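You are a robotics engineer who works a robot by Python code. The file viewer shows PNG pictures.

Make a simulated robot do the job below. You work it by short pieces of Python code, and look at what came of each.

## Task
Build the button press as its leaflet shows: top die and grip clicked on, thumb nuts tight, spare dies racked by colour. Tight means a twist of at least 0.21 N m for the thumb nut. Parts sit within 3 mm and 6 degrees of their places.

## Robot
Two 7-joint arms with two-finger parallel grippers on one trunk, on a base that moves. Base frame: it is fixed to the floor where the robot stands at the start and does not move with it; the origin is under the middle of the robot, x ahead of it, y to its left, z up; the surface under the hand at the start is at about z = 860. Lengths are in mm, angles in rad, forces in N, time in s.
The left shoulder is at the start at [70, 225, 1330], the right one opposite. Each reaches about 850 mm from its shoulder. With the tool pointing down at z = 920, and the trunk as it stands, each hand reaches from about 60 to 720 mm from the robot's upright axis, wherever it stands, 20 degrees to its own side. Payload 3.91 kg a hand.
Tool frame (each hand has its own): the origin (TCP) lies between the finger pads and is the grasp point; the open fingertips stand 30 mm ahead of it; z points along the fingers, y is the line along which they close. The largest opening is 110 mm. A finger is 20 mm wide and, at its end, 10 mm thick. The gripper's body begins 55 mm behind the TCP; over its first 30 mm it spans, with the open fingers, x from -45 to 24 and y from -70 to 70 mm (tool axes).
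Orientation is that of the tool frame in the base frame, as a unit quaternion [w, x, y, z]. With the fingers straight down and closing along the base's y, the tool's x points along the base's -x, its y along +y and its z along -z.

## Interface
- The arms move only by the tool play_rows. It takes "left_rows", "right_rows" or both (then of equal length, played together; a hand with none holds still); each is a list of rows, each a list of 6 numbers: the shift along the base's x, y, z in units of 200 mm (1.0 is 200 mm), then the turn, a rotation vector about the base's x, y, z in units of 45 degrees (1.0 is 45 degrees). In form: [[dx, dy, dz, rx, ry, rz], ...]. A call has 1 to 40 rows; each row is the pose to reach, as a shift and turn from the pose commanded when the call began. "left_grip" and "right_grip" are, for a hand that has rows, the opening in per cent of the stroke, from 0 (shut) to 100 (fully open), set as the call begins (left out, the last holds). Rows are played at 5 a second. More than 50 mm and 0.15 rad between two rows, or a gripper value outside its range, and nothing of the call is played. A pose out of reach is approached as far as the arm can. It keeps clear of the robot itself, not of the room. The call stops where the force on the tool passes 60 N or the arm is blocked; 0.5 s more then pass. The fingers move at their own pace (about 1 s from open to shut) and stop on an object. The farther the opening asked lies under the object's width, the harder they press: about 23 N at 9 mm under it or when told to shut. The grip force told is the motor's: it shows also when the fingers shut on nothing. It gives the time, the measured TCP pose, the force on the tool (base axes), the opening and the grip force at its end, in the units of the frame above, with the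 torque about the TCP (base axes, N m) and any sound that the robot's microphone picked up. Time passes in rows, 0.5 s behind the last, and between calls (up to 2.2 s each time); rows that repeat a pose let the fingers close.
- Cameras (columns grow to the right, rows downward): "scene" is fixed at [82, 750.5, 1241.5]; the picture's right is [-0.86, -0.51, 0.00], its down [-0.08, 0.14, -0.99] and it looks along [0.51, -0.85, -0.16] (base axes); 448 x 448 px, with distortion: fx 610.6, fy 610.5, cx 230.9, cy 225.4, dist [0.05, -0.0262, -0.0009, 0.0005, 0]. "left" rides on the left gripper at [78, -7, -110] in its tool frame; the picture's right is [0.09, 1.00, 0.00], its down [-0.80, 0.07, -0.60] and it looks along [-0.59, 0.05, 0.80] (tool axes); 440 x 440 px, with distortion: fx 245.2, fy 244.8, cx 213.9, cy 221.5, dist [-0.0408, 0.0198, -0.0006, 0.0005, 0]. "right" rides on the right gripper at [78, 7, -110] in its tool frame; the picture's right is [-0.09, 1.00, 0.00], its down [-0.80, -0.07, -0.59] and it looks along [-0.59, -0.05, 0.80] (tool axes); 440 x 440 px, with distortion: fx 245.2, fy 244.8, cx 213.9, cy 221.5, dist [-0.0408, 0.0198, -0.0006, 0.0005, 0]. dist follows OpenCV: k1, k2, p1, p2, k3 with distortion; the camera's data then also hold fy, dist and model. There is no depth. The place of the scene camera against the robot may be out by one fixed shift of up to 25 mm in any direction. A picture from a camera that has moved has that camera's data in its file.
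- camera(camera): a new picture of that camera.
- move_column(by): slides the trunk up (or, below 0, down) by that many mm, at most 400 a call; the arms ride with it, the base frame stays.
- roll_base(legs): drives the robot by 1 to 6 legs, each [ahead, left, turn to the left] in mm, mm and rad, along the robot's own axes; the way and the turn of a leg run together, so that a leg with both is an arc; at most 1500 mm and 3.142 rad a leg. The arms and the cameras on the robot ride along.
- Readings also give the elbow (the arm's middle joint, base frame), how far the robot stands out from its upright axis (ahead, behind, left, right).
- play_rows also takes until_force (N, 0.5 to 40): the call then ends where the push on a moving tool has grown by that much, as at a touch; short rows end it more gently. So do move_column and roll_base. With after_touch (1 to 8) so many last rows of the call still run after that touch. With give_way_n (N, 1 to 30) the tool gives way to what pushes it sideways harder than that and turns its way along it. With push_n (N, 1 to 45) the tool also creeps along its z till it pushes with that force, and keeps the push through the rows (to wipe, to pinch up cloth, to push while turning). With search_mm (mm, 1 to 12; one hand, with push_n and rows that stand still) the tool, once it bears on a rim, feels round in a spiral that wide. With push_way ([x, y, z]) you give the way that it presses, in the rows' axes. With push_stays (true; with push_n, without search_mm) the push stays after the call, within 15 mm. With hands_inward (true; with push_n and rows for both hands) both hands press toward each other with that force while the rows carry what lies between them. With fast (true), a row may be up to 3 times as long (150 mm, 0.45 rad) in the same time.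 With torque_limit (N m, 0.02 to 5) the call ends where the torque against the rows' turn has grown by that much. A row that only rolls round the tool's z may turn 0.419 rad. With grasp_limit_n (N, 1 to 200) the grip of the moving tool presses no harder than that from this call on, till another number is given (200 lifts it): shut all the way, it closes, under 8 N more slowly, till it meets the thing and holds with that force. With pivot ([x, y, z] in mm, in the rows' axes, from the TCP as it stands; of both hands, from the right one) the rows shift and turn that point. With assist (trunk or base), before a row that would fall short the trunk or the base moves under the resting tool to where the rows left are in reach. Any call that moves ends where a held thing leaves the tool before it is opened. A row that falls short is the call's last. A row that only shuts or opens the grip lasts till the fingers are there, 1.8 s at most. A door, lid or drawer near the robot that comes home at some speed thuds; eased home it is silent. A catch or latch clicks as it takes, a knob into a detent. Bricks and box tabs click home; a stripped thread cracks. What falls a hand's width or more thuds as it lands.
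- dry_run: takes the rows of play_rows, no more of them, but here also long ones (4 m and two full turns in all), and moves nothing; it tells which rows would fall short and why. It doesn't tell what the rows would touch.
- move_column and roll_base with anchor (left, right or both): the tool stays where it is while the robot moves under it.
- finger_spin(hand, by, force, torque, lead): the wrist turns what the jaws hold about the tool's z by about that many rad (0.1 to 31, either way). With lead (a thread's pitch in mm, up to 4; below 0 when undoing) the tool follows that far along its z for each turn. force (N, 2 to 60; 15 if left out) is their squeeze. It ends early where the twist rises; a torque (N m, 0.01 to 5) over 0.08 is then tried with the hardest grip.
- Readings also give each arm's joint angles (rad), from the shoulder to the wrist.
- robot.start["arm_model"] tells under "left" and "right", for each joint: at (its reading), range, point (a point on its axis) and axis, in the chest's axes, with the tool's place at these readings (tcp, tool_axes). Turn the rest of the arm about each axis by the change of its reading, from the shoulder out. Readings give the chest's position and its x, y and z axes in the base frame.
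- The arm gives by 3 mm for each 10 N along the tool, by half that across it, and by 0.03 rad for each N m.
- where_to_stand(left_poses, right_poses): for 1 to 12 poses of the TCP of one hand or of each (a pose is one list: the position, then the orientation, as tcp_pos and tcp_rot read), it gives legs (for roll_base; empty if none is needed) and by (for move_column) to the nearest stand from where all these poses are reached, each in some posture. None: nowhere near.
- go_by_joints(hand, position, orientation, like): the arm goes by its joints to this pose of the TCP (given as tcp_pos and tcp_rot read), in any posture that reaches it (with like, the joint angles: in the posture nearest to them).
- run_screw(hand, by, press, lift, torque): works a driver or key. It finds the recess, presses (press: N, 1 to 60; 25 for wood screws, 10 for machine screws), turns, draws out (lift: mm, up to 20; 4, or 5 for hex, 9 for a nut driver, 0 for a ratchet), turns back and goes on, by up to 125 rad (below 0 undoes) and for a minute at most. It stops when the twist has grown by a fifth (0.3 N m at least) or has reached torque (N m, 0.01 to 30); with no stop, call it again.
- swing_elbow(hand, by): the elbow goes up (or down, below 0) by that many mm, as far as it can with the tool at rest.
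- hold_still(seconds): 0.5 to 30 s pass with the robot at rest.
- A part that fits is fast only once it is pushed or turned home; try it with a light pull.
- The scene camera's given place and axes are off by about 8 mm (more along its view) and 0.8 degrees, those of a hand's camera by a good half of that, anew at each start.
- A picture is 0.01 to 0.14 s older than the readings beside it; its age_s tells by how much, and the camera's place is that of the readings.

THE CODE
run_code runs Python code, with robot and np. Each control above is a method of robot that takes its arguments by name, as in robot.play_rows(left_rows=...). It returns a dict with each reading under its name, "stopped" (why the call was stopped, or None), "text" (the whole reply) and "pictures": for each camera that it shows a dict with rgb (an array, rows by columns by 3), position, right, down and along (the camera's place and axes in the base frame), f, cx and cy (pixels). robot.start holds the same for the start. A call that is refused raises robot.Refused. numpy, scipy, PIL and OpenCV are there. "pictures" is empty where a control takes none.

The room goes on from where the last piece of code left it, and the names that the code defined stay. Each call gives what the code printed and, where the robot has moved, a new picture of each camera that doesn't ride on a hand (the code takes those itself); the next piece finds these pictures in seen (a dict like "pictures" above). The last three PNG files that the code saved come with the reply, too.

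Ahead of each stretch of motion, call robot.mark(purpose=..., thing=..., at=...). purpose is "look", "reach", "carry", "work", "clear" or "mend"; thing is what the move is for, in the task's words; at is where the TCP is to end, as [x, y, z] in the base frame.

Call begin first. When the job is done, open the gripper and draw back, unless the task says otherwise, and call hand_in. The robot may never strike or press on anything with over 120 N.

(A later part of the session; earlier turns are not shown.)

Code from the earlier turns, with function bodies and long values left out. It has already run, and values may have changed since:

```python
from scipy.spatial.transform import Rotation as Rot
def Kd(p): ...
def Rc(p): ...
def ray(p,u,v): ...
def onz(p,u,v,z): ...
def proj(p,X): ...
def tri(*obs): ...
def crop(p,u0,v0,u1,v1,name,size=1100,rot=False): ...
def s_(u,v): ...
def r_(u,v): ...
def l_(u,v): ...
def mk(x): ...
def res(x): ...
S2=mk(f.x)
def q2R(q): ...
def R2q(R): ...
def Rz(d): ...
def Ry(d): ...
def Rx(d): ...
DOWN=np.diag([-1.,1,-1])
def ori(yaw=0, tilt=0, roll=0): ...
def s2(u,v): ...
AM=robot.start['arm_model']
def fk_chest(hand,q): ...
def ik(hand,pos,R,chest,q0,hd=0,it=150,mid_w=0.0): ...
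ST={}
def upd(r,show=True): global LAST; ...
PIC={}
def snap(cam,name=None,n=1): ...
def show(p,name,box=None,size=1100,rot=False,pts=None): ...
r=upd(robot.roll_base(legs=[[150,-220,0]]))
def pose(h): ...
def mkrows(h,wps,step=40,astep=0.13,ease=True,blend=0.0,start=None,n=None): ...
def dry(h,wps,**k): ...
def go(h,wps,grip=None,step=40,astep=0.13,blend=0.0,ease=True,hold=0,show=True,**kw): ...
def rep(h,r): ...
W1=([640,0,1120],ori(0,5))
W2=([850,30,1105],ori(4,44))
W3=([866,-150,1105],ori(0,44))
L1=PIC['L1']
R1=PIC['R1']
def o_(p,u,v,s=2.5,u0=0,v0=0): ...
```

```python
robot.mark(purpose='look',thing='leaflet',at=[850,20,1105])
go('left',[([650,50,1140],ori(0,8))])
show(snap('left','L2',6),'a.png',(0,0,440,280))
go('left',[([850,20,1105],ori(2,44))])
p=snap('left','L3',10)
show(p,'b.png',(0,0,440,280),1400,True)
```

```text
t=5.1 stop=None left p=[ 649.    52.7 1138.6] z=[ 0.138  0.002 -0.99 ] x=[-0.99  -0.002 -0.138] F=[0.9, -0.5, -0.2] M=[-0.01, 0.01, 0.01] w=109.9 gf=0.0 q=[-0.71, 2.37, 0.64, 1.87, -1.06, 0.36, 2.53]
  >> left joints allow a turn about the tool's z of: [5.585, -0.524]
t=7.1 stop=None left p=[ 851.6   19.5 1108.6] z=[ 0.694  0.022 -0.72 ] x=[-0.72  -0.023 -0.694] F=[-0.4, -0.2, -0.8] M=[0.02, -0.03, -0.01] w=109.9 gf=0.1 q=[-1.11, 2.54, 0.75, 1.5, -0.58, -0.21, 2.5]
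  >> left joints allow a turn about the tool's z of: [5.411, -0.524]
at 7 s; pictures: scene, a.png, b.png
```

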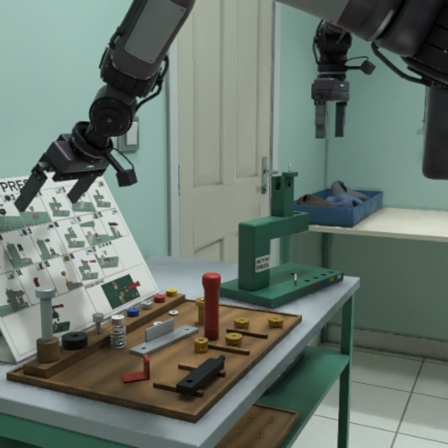

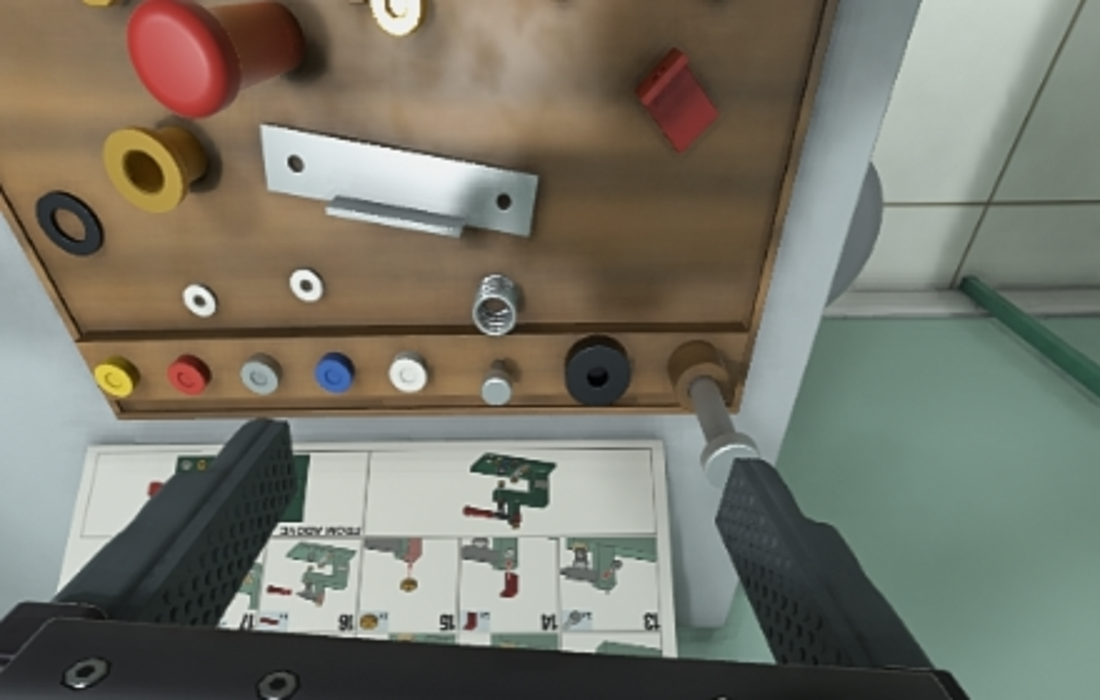

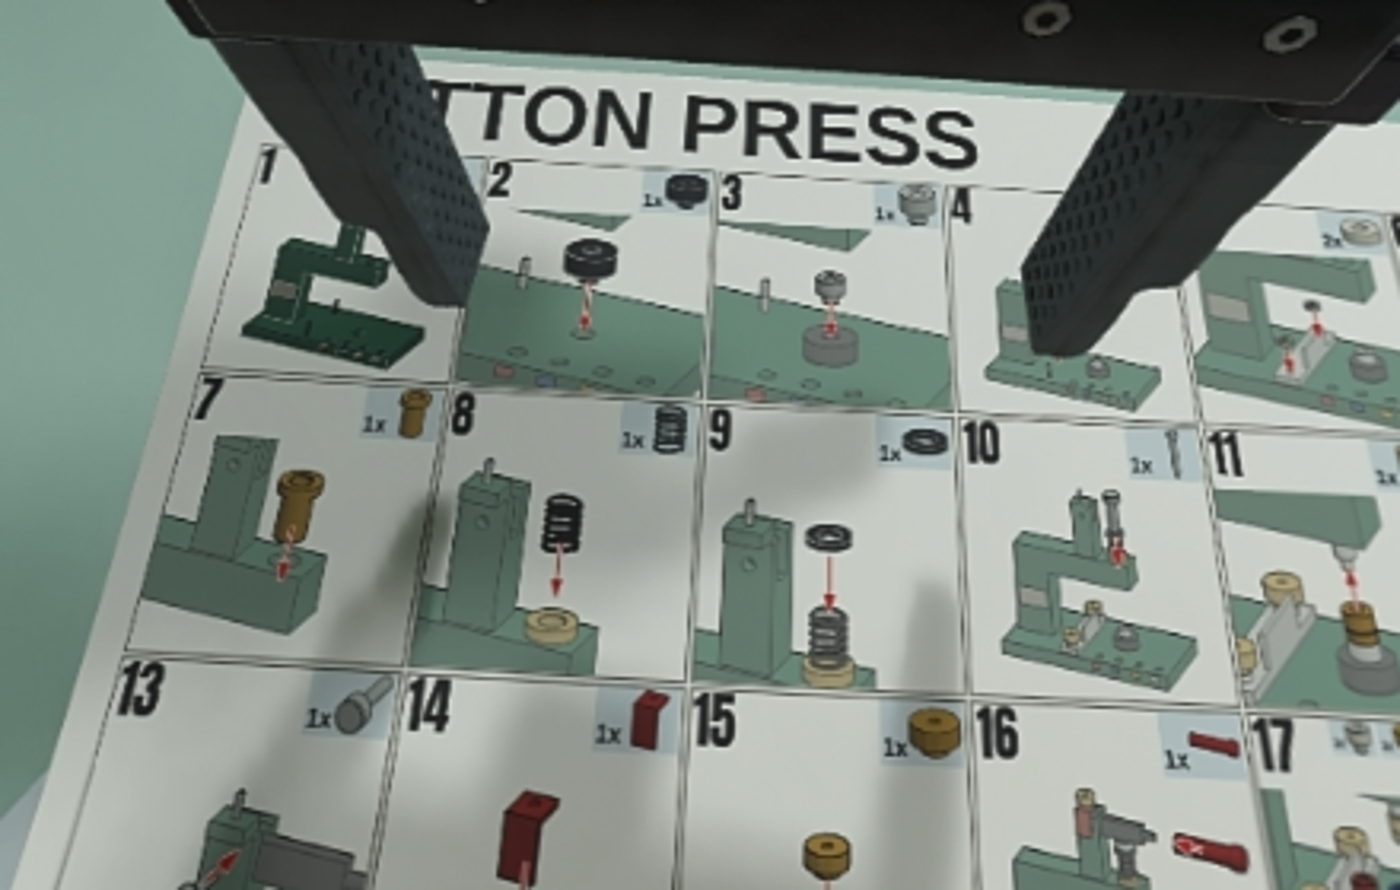

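```python
show(p,'a.png',(0,0,220,140),1400,True)
show(p,'b.png',(200,0,420,240),1100,True)
show(p,'c.png',(0,100,330,240),1500,True)
for w in [([845,-110,1088],ori(-15,42)),([840,-90,1088],ori(-18,42)),([840,-120,1088],ori(-25,42)),([850,-130,1085],ori(-10,42))]:
    dry('left',[w])
```

```text
5 left hand would fall short: row 2, 3, 4, 5 (row 2: joint 1, 2 at its end (1 is at the shoulder); short by 20.0 mm and 0.035 rad; another posture of the arm reaches the last pose; with assist the robot looks for a place from which the rows are in reach)
4 left hand would fall short: row 2, 3, 4 (row 2: joint 1, 2 at its end (1 is at the shoulder); short by 14.0 mm and 0.035 rad; another posture of the arm reaches the last pose; with assist the robot looks for a place from which the rows are in reach)
5 left hand would fall short: row 2, 3, 4, 5 (row 2: joint 1, 2 at its end (1 is at the shoulder); short by 11.0 mm and 0.035 rad; another posture of the arm reaches the last pose; with assist the robot looks for a place from which the rows are in reach)
5 left hand would fall short: row 2, 3, 4, 5 (row 2: joint 1, 2 at its end (1 is at the shoulder); short by 34.0 mm and 0.052 rad; another posture of the arm reaches the last pose; with assist the robot looks for a place from which the rows are in reach)
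at 7 s; pictures: scene, a.png, b.png, c.png
```

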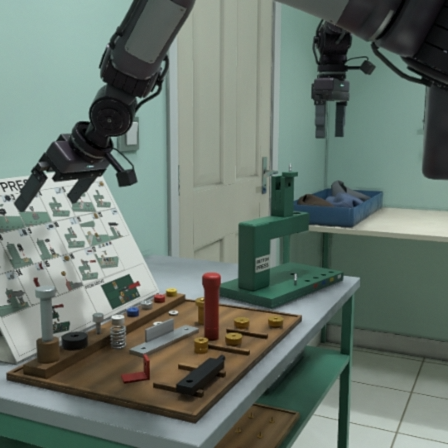

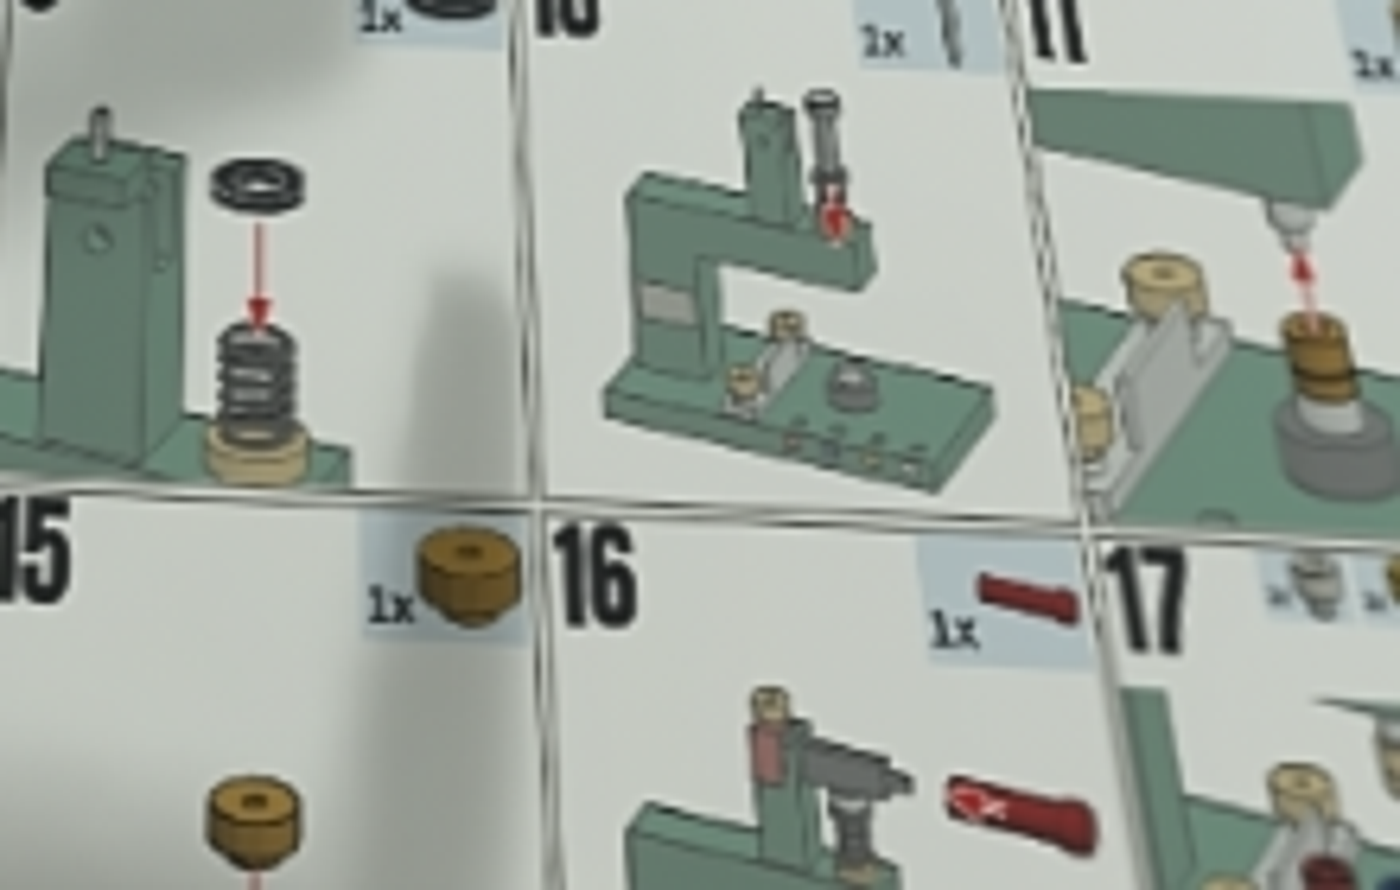

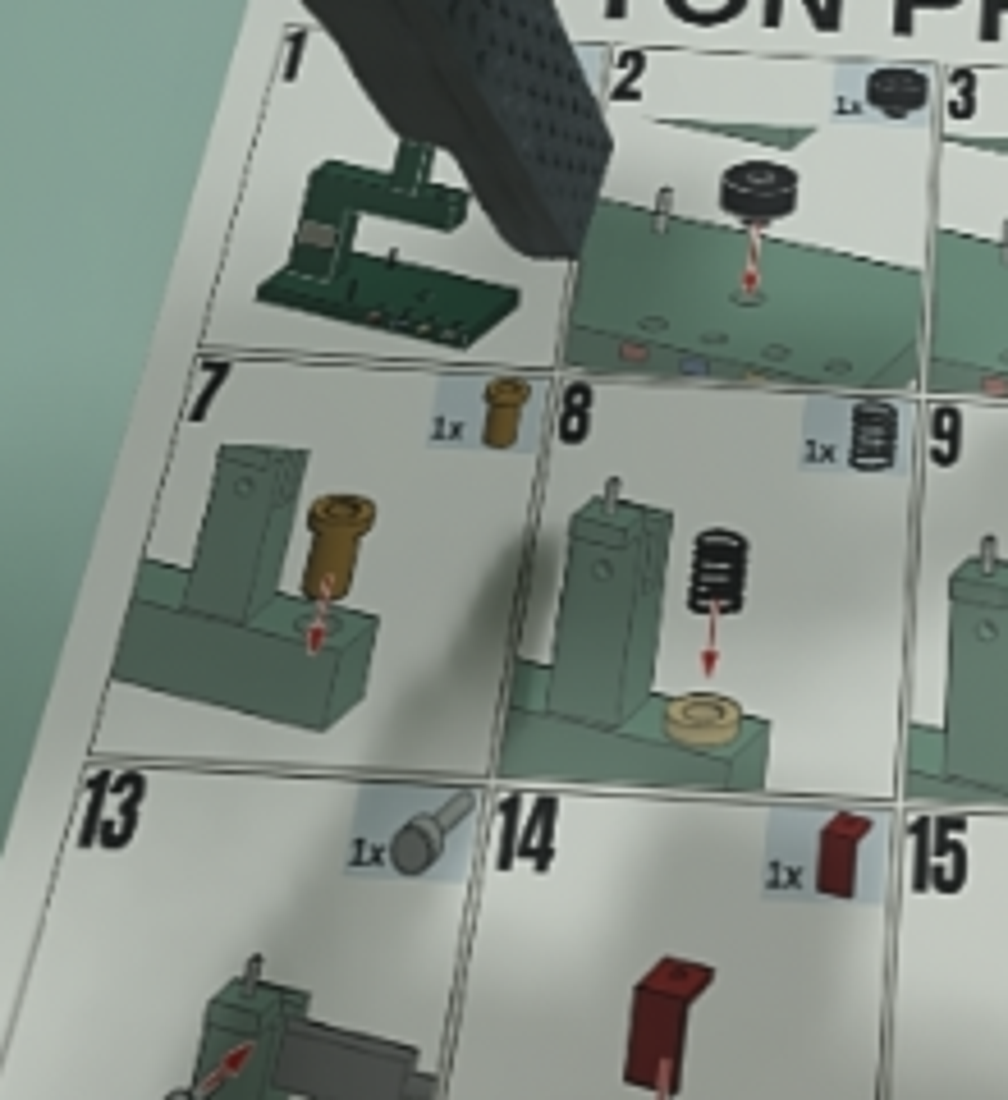

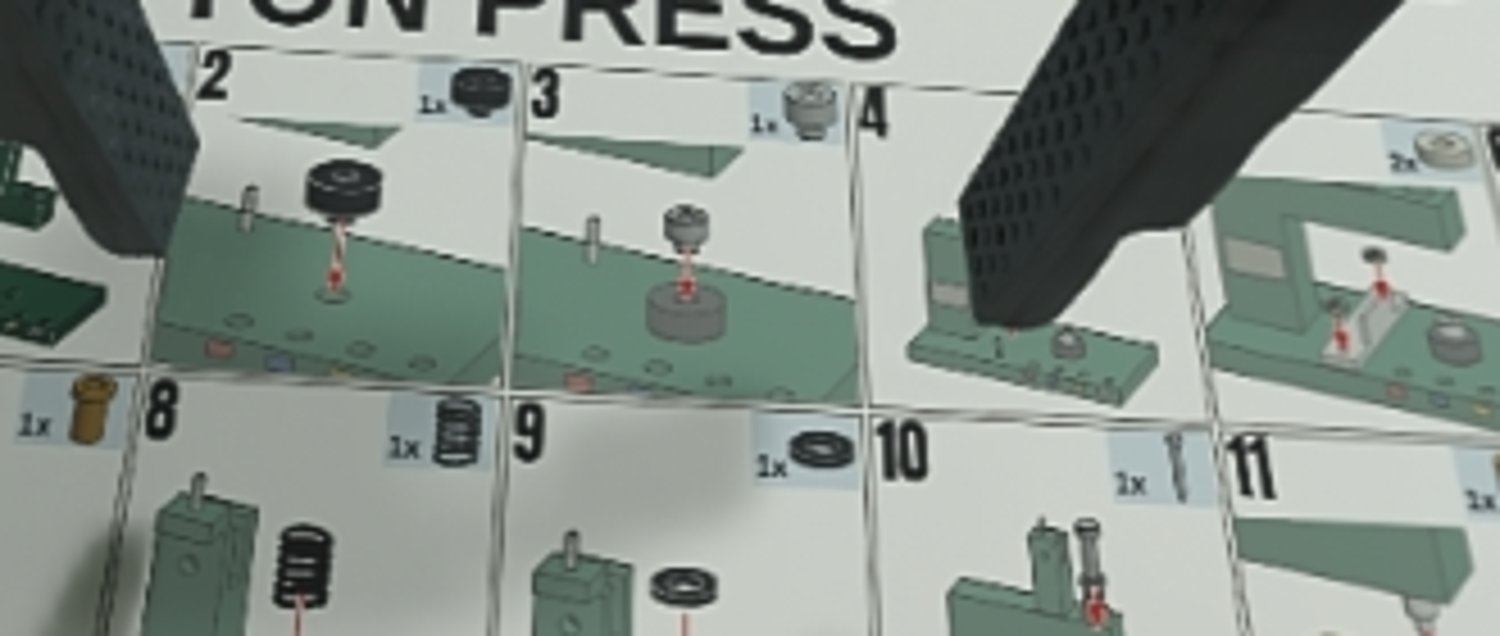

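```python
def chest(): return np.array(ST['chest position'],float)
def heading(): return np.degrees(ST['robot x, y, heading'][2])
def wrap(a): return (a+np.pi)%(2*np.pi)-np.pi
def _sub2(a1,a2,p,q):
    # R(a1,t1)R(a2,t2)p=q , two solutions
    c=a1@a2; al=(c*(a2@p)-a1@q)/(c*c-1); be=(c*(a1@q)-a2@p)/(c*c-1); n=np.cross(a1,a2)
    g2=(p@p-al*al-be*be-2*al*be*c)/(n@n)
    if g2<0: g2=0
    out=[]
    for g in (np.sqrt(g2),-np.sqrt(g2)):
        z=al*a1+be*a2+g*n
        out.append((_sub1(a1,z,q),_sub1(a2,p,z)))
    return out
def _sub1(a,p,q):
    p=p-a*(a@p);q=q-a*(a@q);return np.arctan2(a@np.cross(p,q),p@q)
def rv(a,t):
    K=np.array([[0,-a[2],a[1]],[a[2],0,-a[0]],[-a[1],a[0],0]]);return np.eye(3)+np.sin(t)*K+(1-np.cos(t))*K@K
Z={}
for h in ['left','right']:
    p,R,pts,axs=fk_chest(h,np.zeros(7)); Z[h]=dict(p=p,R=R,pts=pts,axs=np.round(axs),axs0=axs)
    print(h,np.round(axs,2).tolist())
def ik_all(h,pos,R,ch=None,hd=None,psis=range(-30,181,5)):
    """psi: elbow swivel, 0 = down, 90 = outward, 180 = up. returns (psi,q,margin,elbow)"""
    ch=chest() if ch is None else np.array(ch,float); hd=heading() if hd is None else hd
    C=Rz(hd); pc=C.T@(np.array(pos,float)-ch); Rt=C.T@R; sg=1 if h=='left' else -1
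    A=Z[h]['axs']; Sh=np.array([65.8,225*sg,.4]); W=pc-190*Rt[:,2]; d=W-Sh; D=np.linalg.norm(d)
    u0=np.array([20,0,-300.]); f0=np.array([-20,0,-360.]); lu=np.linalg.norm(u0);lf=np.linalg.norm(f0)
    if D>lu+lf-1: return []
    q4=np.arccos((D*D-lu*lu-lf*lf)/(2*lu*lf))+np.arctan2(20,300)+np.arctan2(20,360)
    R4=rv(A[3],q4); w0=u0+R4@f0
    n=d/D; e1=np.array([0,0,-1.])+n*n[2]; e1/=np.linalg.norm(e1); e2=np.cross(n,e1); e2*=sg
    n0=w0/np.linalg.norm(w0); b0=u0-n0*(u0@n0); b0/=np.linalg.norm(b0); F0=np.c_[n0,b0,np.cross(n0,b0)]
    lo,hi=np.array(AM[h]['range']).T; out=[]
    for ps in psis:
        b=e1*np.cos(np.radians(ps))+e2*np.sin(np.radians(ps)); Rs=np.c_[n,b,np.cross(n,b)]@F0.T
        Rw=(Rs@R4).T@Rt@DOWN.T
        for q1,q2 in _sub2(A[0],A[1],A[2],Rs@A[2]):
            M=(rv(A[0],q1)@rv(A[1],q2)).T@Rs; q3=_sub1(A[2],np.array([1.,0,0]),M[:,0])
            for q5,q6 in _sub2(A[4],A[5],A[6],Rw@A[6]):
                M=(rv(A[4],q5)@rv(A[5],q6)).T@Rw; q7=_sub1(A[6],np.array([1.,0,0]),M[:,0])
                q=np.array([q1,q2,q3,q4,q5,q6,q7]); m=np.minimum(q-lo,hi-q).min()
                if m>-0.0: out.append((ps,q,m,ch+C@(Sh+Rs@u0)))
    return out
def shw(sol,k=1):
    for ps,q,m,e in sol[::k]: print(ps,q.round(2),round(m,2),e.round())
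p,R=pose('left'); shw(ik_all('left',p,R,psis=range(-30,181,10))); print(ST['left_elbow'])
print(); shw(ik_all('left',[850,-130,1085],ori(-5,42),psis=range(-30,181,10)))
R0=PIC['R0']
for nm,a in dict(fr=[o_(R1,597,126),o_(R0,309,386),s2(843,668)],fl=[o_(R1,1047,165),o_(R0,673,407),s2(667,735)],br=[o_(R1,573,365),o_(R0,331,546),s2(716,644)],bore=[o_(R1,795,331),o_(R0,405,589),s2(729,523)],
  armfr=[o_(R1,758,281),o_(R0,369,562)],armbr=[o_(R1,738,371),o_(R0,373,611)],armfrlow=[o_(R1,735,263),o_(R0,378,528),s2(757,566)],die=[o_(R1,722,269),o_(R0,432,480),s2(720,672)],stud=[o_(R1,876,192),o_(R0,526,440),s2(726,672)],studb=[o_(R1,860,189),o_(R0,527,427),s2(725,699)],
  top=[o_(R1,1082,391),s2(713,402)],h1=[o_(R1,626,167),o_(R0,336,415),s2(813,667)],h4=[o_(R1,786,181),o_(R0,467,423),s2(756,689)]).items():
    X,e=tri(*a);print(nm,X.round(1),e)
```

```text
left [[0.0, -1.0, 0.0], [1.0, 0.0, 0.0], [-0.0, 0.0, 1.0], [0.0, -1.0, -0.0], [1.0, 0.0, 0.0], [0.0, -1.0, -0.0], [-0.0, -0.0, 1.0]]
right [[0.0, -1.0, 0.0], [-1.0, 0.0, -0.0], [0.0, 0.0, -1.0], [-0.0, -1.0, -0.0], [-1.0, 0.0, -0.0], [-0.0, -1.0, -0.0], [0.0, 0.0, -1.0]]
-30 [ 0.65 -0.36  0.39  1.51  0.78 -1.13 -1.16] 0.04 [ 403.  -98. 1115.]
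-20 [ 0.6  -0.24  0.26  1.51  0.64 -1.22 -0.89] 0.16 [ 400.  -65. 1100.]
-10 [ 0.58 -0.11  0.14  1.51  0.39 -1.29 -0.51] 0.29 [ 397.  -30. 1091.]
0 [ 0.57  0.02  0.02  1.51  0.01 -1.31 -0.01] 0.42 [ 396.    6. 1087.]
10 [ 0.57  0.15 -0.09  1.51 -0.37 -1.29  0.5 ] 0.55 [ 395.   43. 1091.]
20 [ 0.59  0.27 -0.21  1.51 -0.63 -1.22  0.89] 0.67 [ 396.   78. 1100.]
30 [ 0.63  0.4  -0.34  1.51 -0.77 -1.13  1.16] 0.7 [ 398.  111. 1115.]
40 [ 0.69  0.52 -0.49  1.51 -0.84 -1.03  1.36] 0.63 [ 400.  141. 1136.]
50 [ 0.77  0.63 -0.65  1.51 -0.87 -0.93  1.52] 0.6 [ 404.  167. 1161.]
60 [ 0.88  0.72 -0.84  1.51 -0.86 -0.83  1.66] 0.6 [ 408.  188. 1191.]
70 [ 1.03  0.8  -1.05  1.51 -0.84 -0.73  1.79] 0.62 [ 413.  204. 1223.]
80 [ 1.2   0.85 -1.3   1.51 -0.81 -0.63  1.9 ] 0.66 [ 419.  213. 1258.]
90 [ 1.4   0.87 -1.56  1.51 -0.76 -0.53  2.02] 0.71 [ 425.  217. 1294.]
100 [ 1.6   0.85 -1.83  1.51 -0.7  -0.44  2.13] 0.74 [ 431.  214. 1330.]
110 [ 1.77  0.8  -2.08  1.51 -0.64 -0.35  2.25] 0.49 [ 437.  204. 1365.]
120 [ 1.92  0.73 -2.3   1.51 -0.57 -0.28  2.37] 0.27 [ 443.  189. 1397.]
130 [ 2.03  0.63 -2.48  1.51 -0.49 -0.21  2.49] 0.08 [ 448.  168. 1427.]
130 [-1.11  2.51  0.66  1.51 -0.49 -0.21  2.49] 0.04 [ 448.  168. 1427.]
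[450.0, 158.6, 1429.3]

-20 [ 0.56 -0.37  0.05  1.41  0.74 -1.11 -0.86] 0.03 [ 384. -107. 1104.]
-10 [ 0.57 -0.25 -0.07  1.41  0.59 -1.2  -0.59] 0.15 [ 390.  -75. 1095.]
0 [ 0.58 -0.13 -0.19  1.41  0.33 -1.26 -0.2 ] 0.27 [ 398.  -41. 1092.]
10 [ 0.61 -0.01 -0.32  1.41 -0.03 -1.28  0.28] 0.39 [ 406.   -8. 1095.]
20 [ 0.66  0.1  -0.44  1.41 -0.37 -1.26  0.75] 0.5 [ 415.   23. 1104.]
30 [ 0.72  0.21 -0.58  1.41 -0.61 -1.19  1.11] 0.61 [ 425.   53. 1118.]
40 [ 0.8   0.31 -0.72  1.41 -0.75 -1.1   1.37] 0.71 [ 436.   79. 1138.]
50 [ 0.89  0.39 -0.88  1.41 -0.82 -1.    1.57] 0.64 [ 446.  102. 1161.]
60 [ 1.    0.46 -1.05  1.41 -0.85 -0.89  1.73] 0.62 [ 456.  120. 1189.]
70 [ 1.13  0.52 -1.23  1.41 -0.85 -0.79  1.87] 0.62 [ 465.  132. 1219.]
80 [ 1.26  0.54 -1.42  1.41 -0.83 -0.68  2.  ] 0.63 [ 473.  140. 1252.]
90 [ 1.41  0.55 -1.62  1.41 -0.8  -0.58  2.12] 0.67 [ 480.  141. 1285.]
100 [ 1.55  0.53 -1.82  1.41 -0.75 -0.48  2.24] 0.71 [ 486.  136. 1319.]
110 [ 1.68  0.49 -2.01  1.41 -0.7  -0.39  2.35] 0.56 [ 490.  126. 1351.]
120 [ 1.8   0.43 -2.19  1.41 -0.64 -0.3   2.47] 0.38 [ 493.  111. 1382.]
130 [ 1.9   0.35 -2.35  1.41 -0.56 -0.22  2.59] 0.22 [ 494.   90. 1409.]
140 [ 1.98  0.26 -2.5   1.41 -0.48 -0.15  2.71] 0.07 [ 493.   66. 1433.]
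fr [ 536.2 -566.5  873.6] [1.6, 1.4, 2.8]
fl [ 580.4 -285.8  877.2] [2.8, 2.2, 0.6]
br [ 681.1 -590.4  877.8] [3.3, 3.1, 6.3]
bore [ 622.5 -485.  1020.7] [4.4, 3.1, 7.4]
armfr [ 603.2 -503.3 1018. ] [0.9, 0.9]
armbr [ 645.  -509.9 1019.2] [0.8, 0.8]
armfrlow [ 600.5 -505.3  978.5] [1.6, 3.3, 4.8]
die [ 624.9 -485.1  878.2] [1.7, 0.3, 1.9]
stud [ 583.  -401.9  902.9] [2.0, 0.8, 2.8]
studb [ 583.5 -401.2  878.9] [2.3, 0.7, 2.8]
top [ 612.8 -433.1 1134.6] [5.2, 5.2]
h1 [ 559.7 -550.   876.3] [1.5, 1.7, 2.9]
h4 [ 575.4 -448.5  877.6] [1.9, 1.7, 3.6]
at 7 s; pictures: none, as the robot has not moved
```

```python
robot.mark(purpose='look',thing='leaflet',at=[860,-100,1108])
r=upd(robot.roll_base(legs=[[10,-120,0]]),False);rep('left',r)
print(r['robot x, y, heading'],r['chest position'])
p=snap('left','L4',10)
show(p,'a.png',(0,0,440,280),1500,True)
show(p,'b.png',(60,0,300,230),1300,True)
snap('right','R2',4);
show(PIC['R2'],'c.png',(150,0,440,280),1000)
```

```text
t=9.0 stop=None left p=[ 861.5 -101.2 1107.5] z=[ 0.694  0.022 -0.72 ] x=[-0.72  -0.021 -0.694] F=[0.4, 0.1, -0.1] M=[-0.02, 0.0, -0.01] w=109.9 gf=0.0 q=[-1.11, 2.54, 0.75, 1.49, -0.58, -0.21, 2.5]
[155.9, -339.6, -0.005] [161.4, -343.3, 1328.7]
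at 9 s; pictures: scene, a.png, b.png, c.png
```

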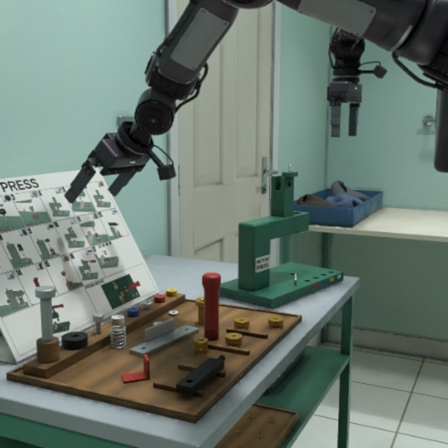

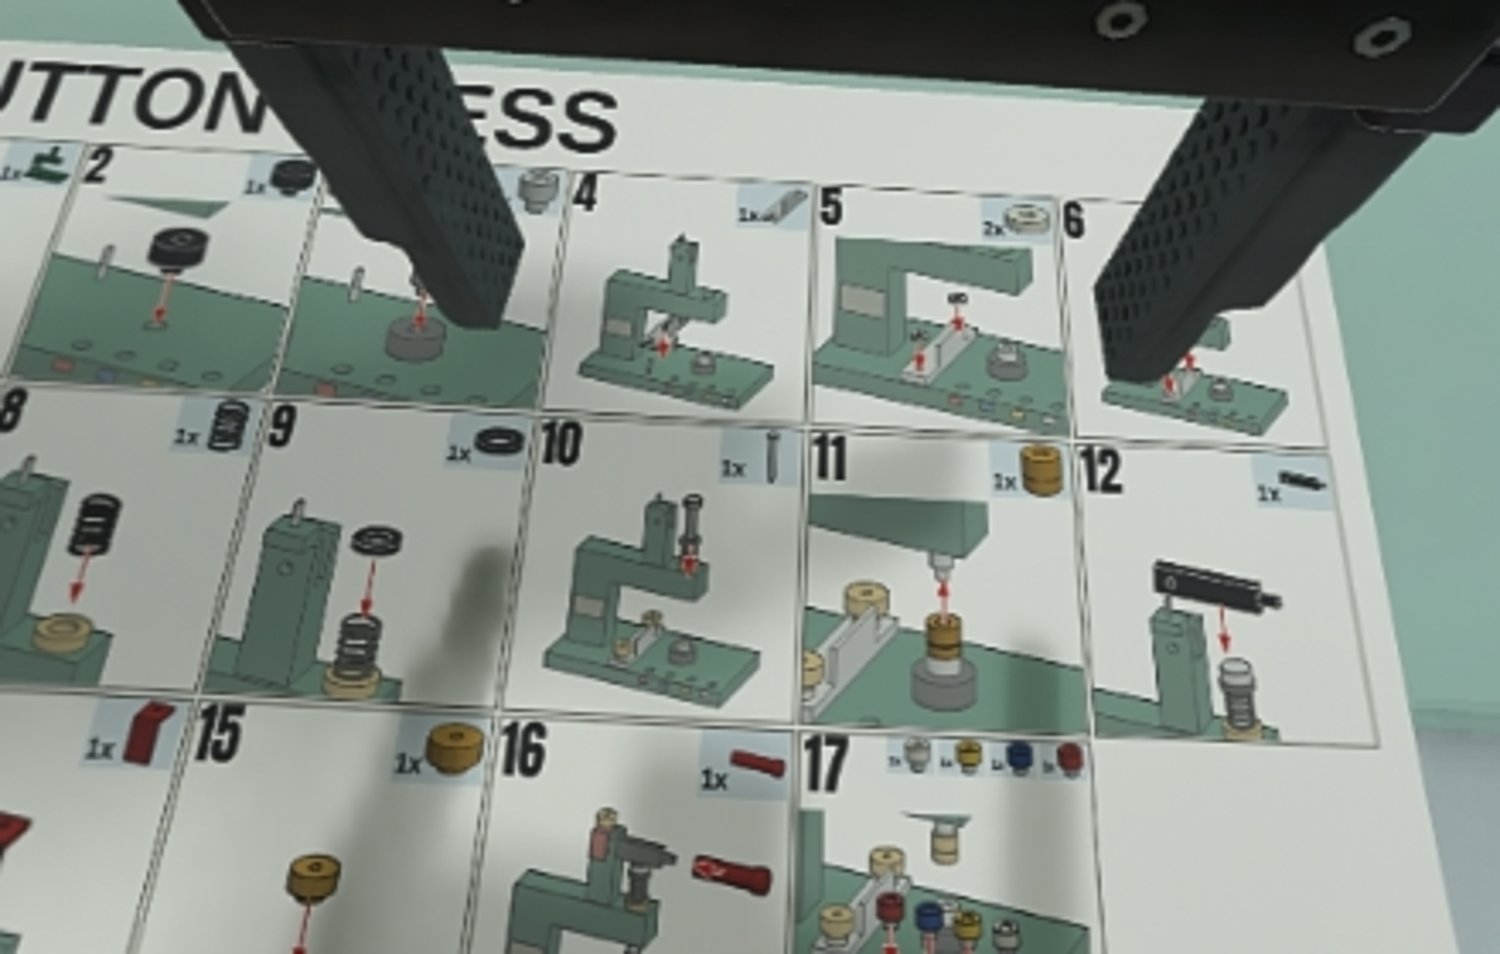

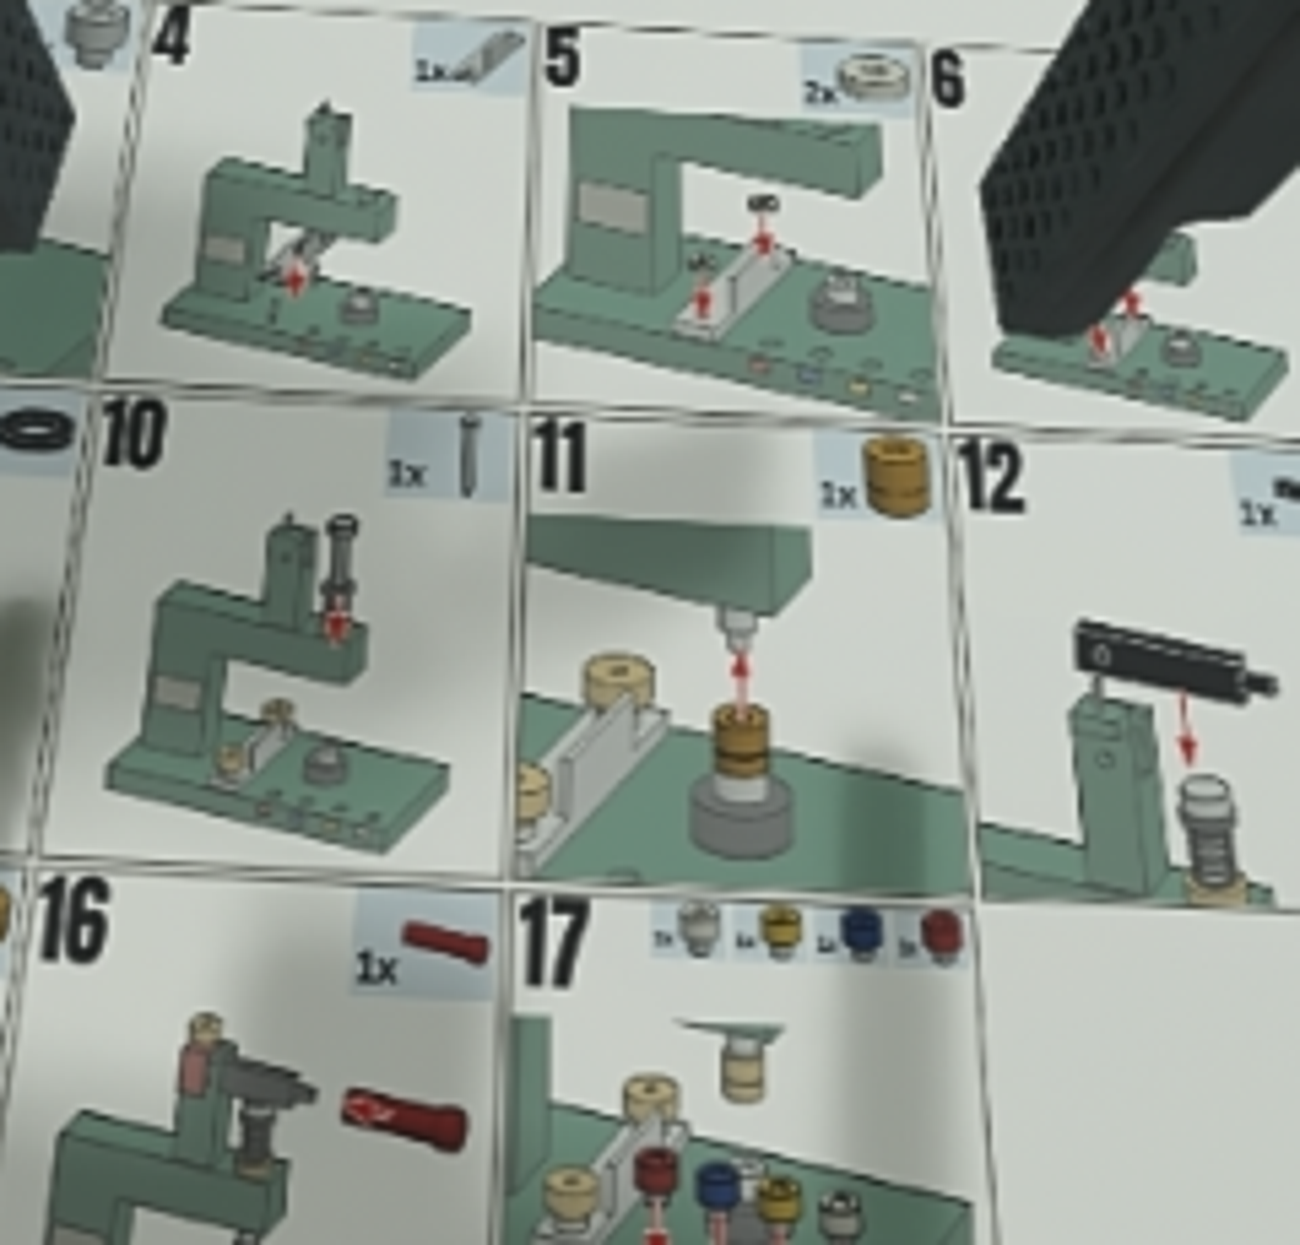

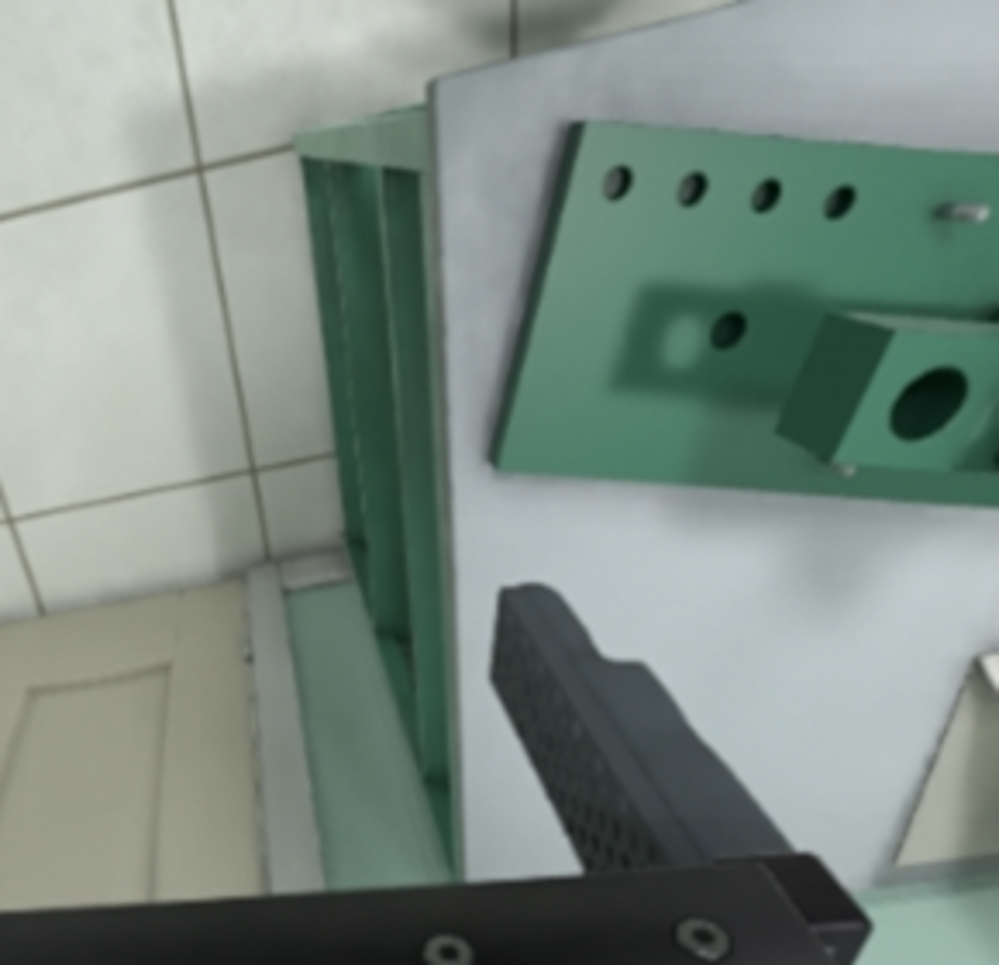

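```python
robot.mark(purpose='look',thing='leaflet',at=[822,-35,1022])
dry('left',[([822,-35,1022],ori(3,35))])
go('left',[([822,-35,1022],ori(3,35))])
p=snap('left','L5',10)
show(p,'a.png',(0,0,440,280),1500,True)
show(p,'b.png',(200,0,440,250),1300,True)
show(p,'c.png',(0,0,240,250),1300,True)
```

```text
4 every row is in reach
t=10.8 stop=None left p=[ 821.3  -33.  1021.1] z=[ 0.575  0.034 -0.817] x=[-0.816 -0.04  -0.576] F=[-0.3, -0.5, 0.1] M=[0.04, 0.0, 0.04] w=109.9 gf=0.0 q=[-1.14, 2.5, 0.53, 1.49, -0.44, -0.1, 2.5]
  >> left joints allow a turn about the tool's z of: [5.585, -0.349]
at 11 s; pictures: scene, a.png, b.png, c.png
```

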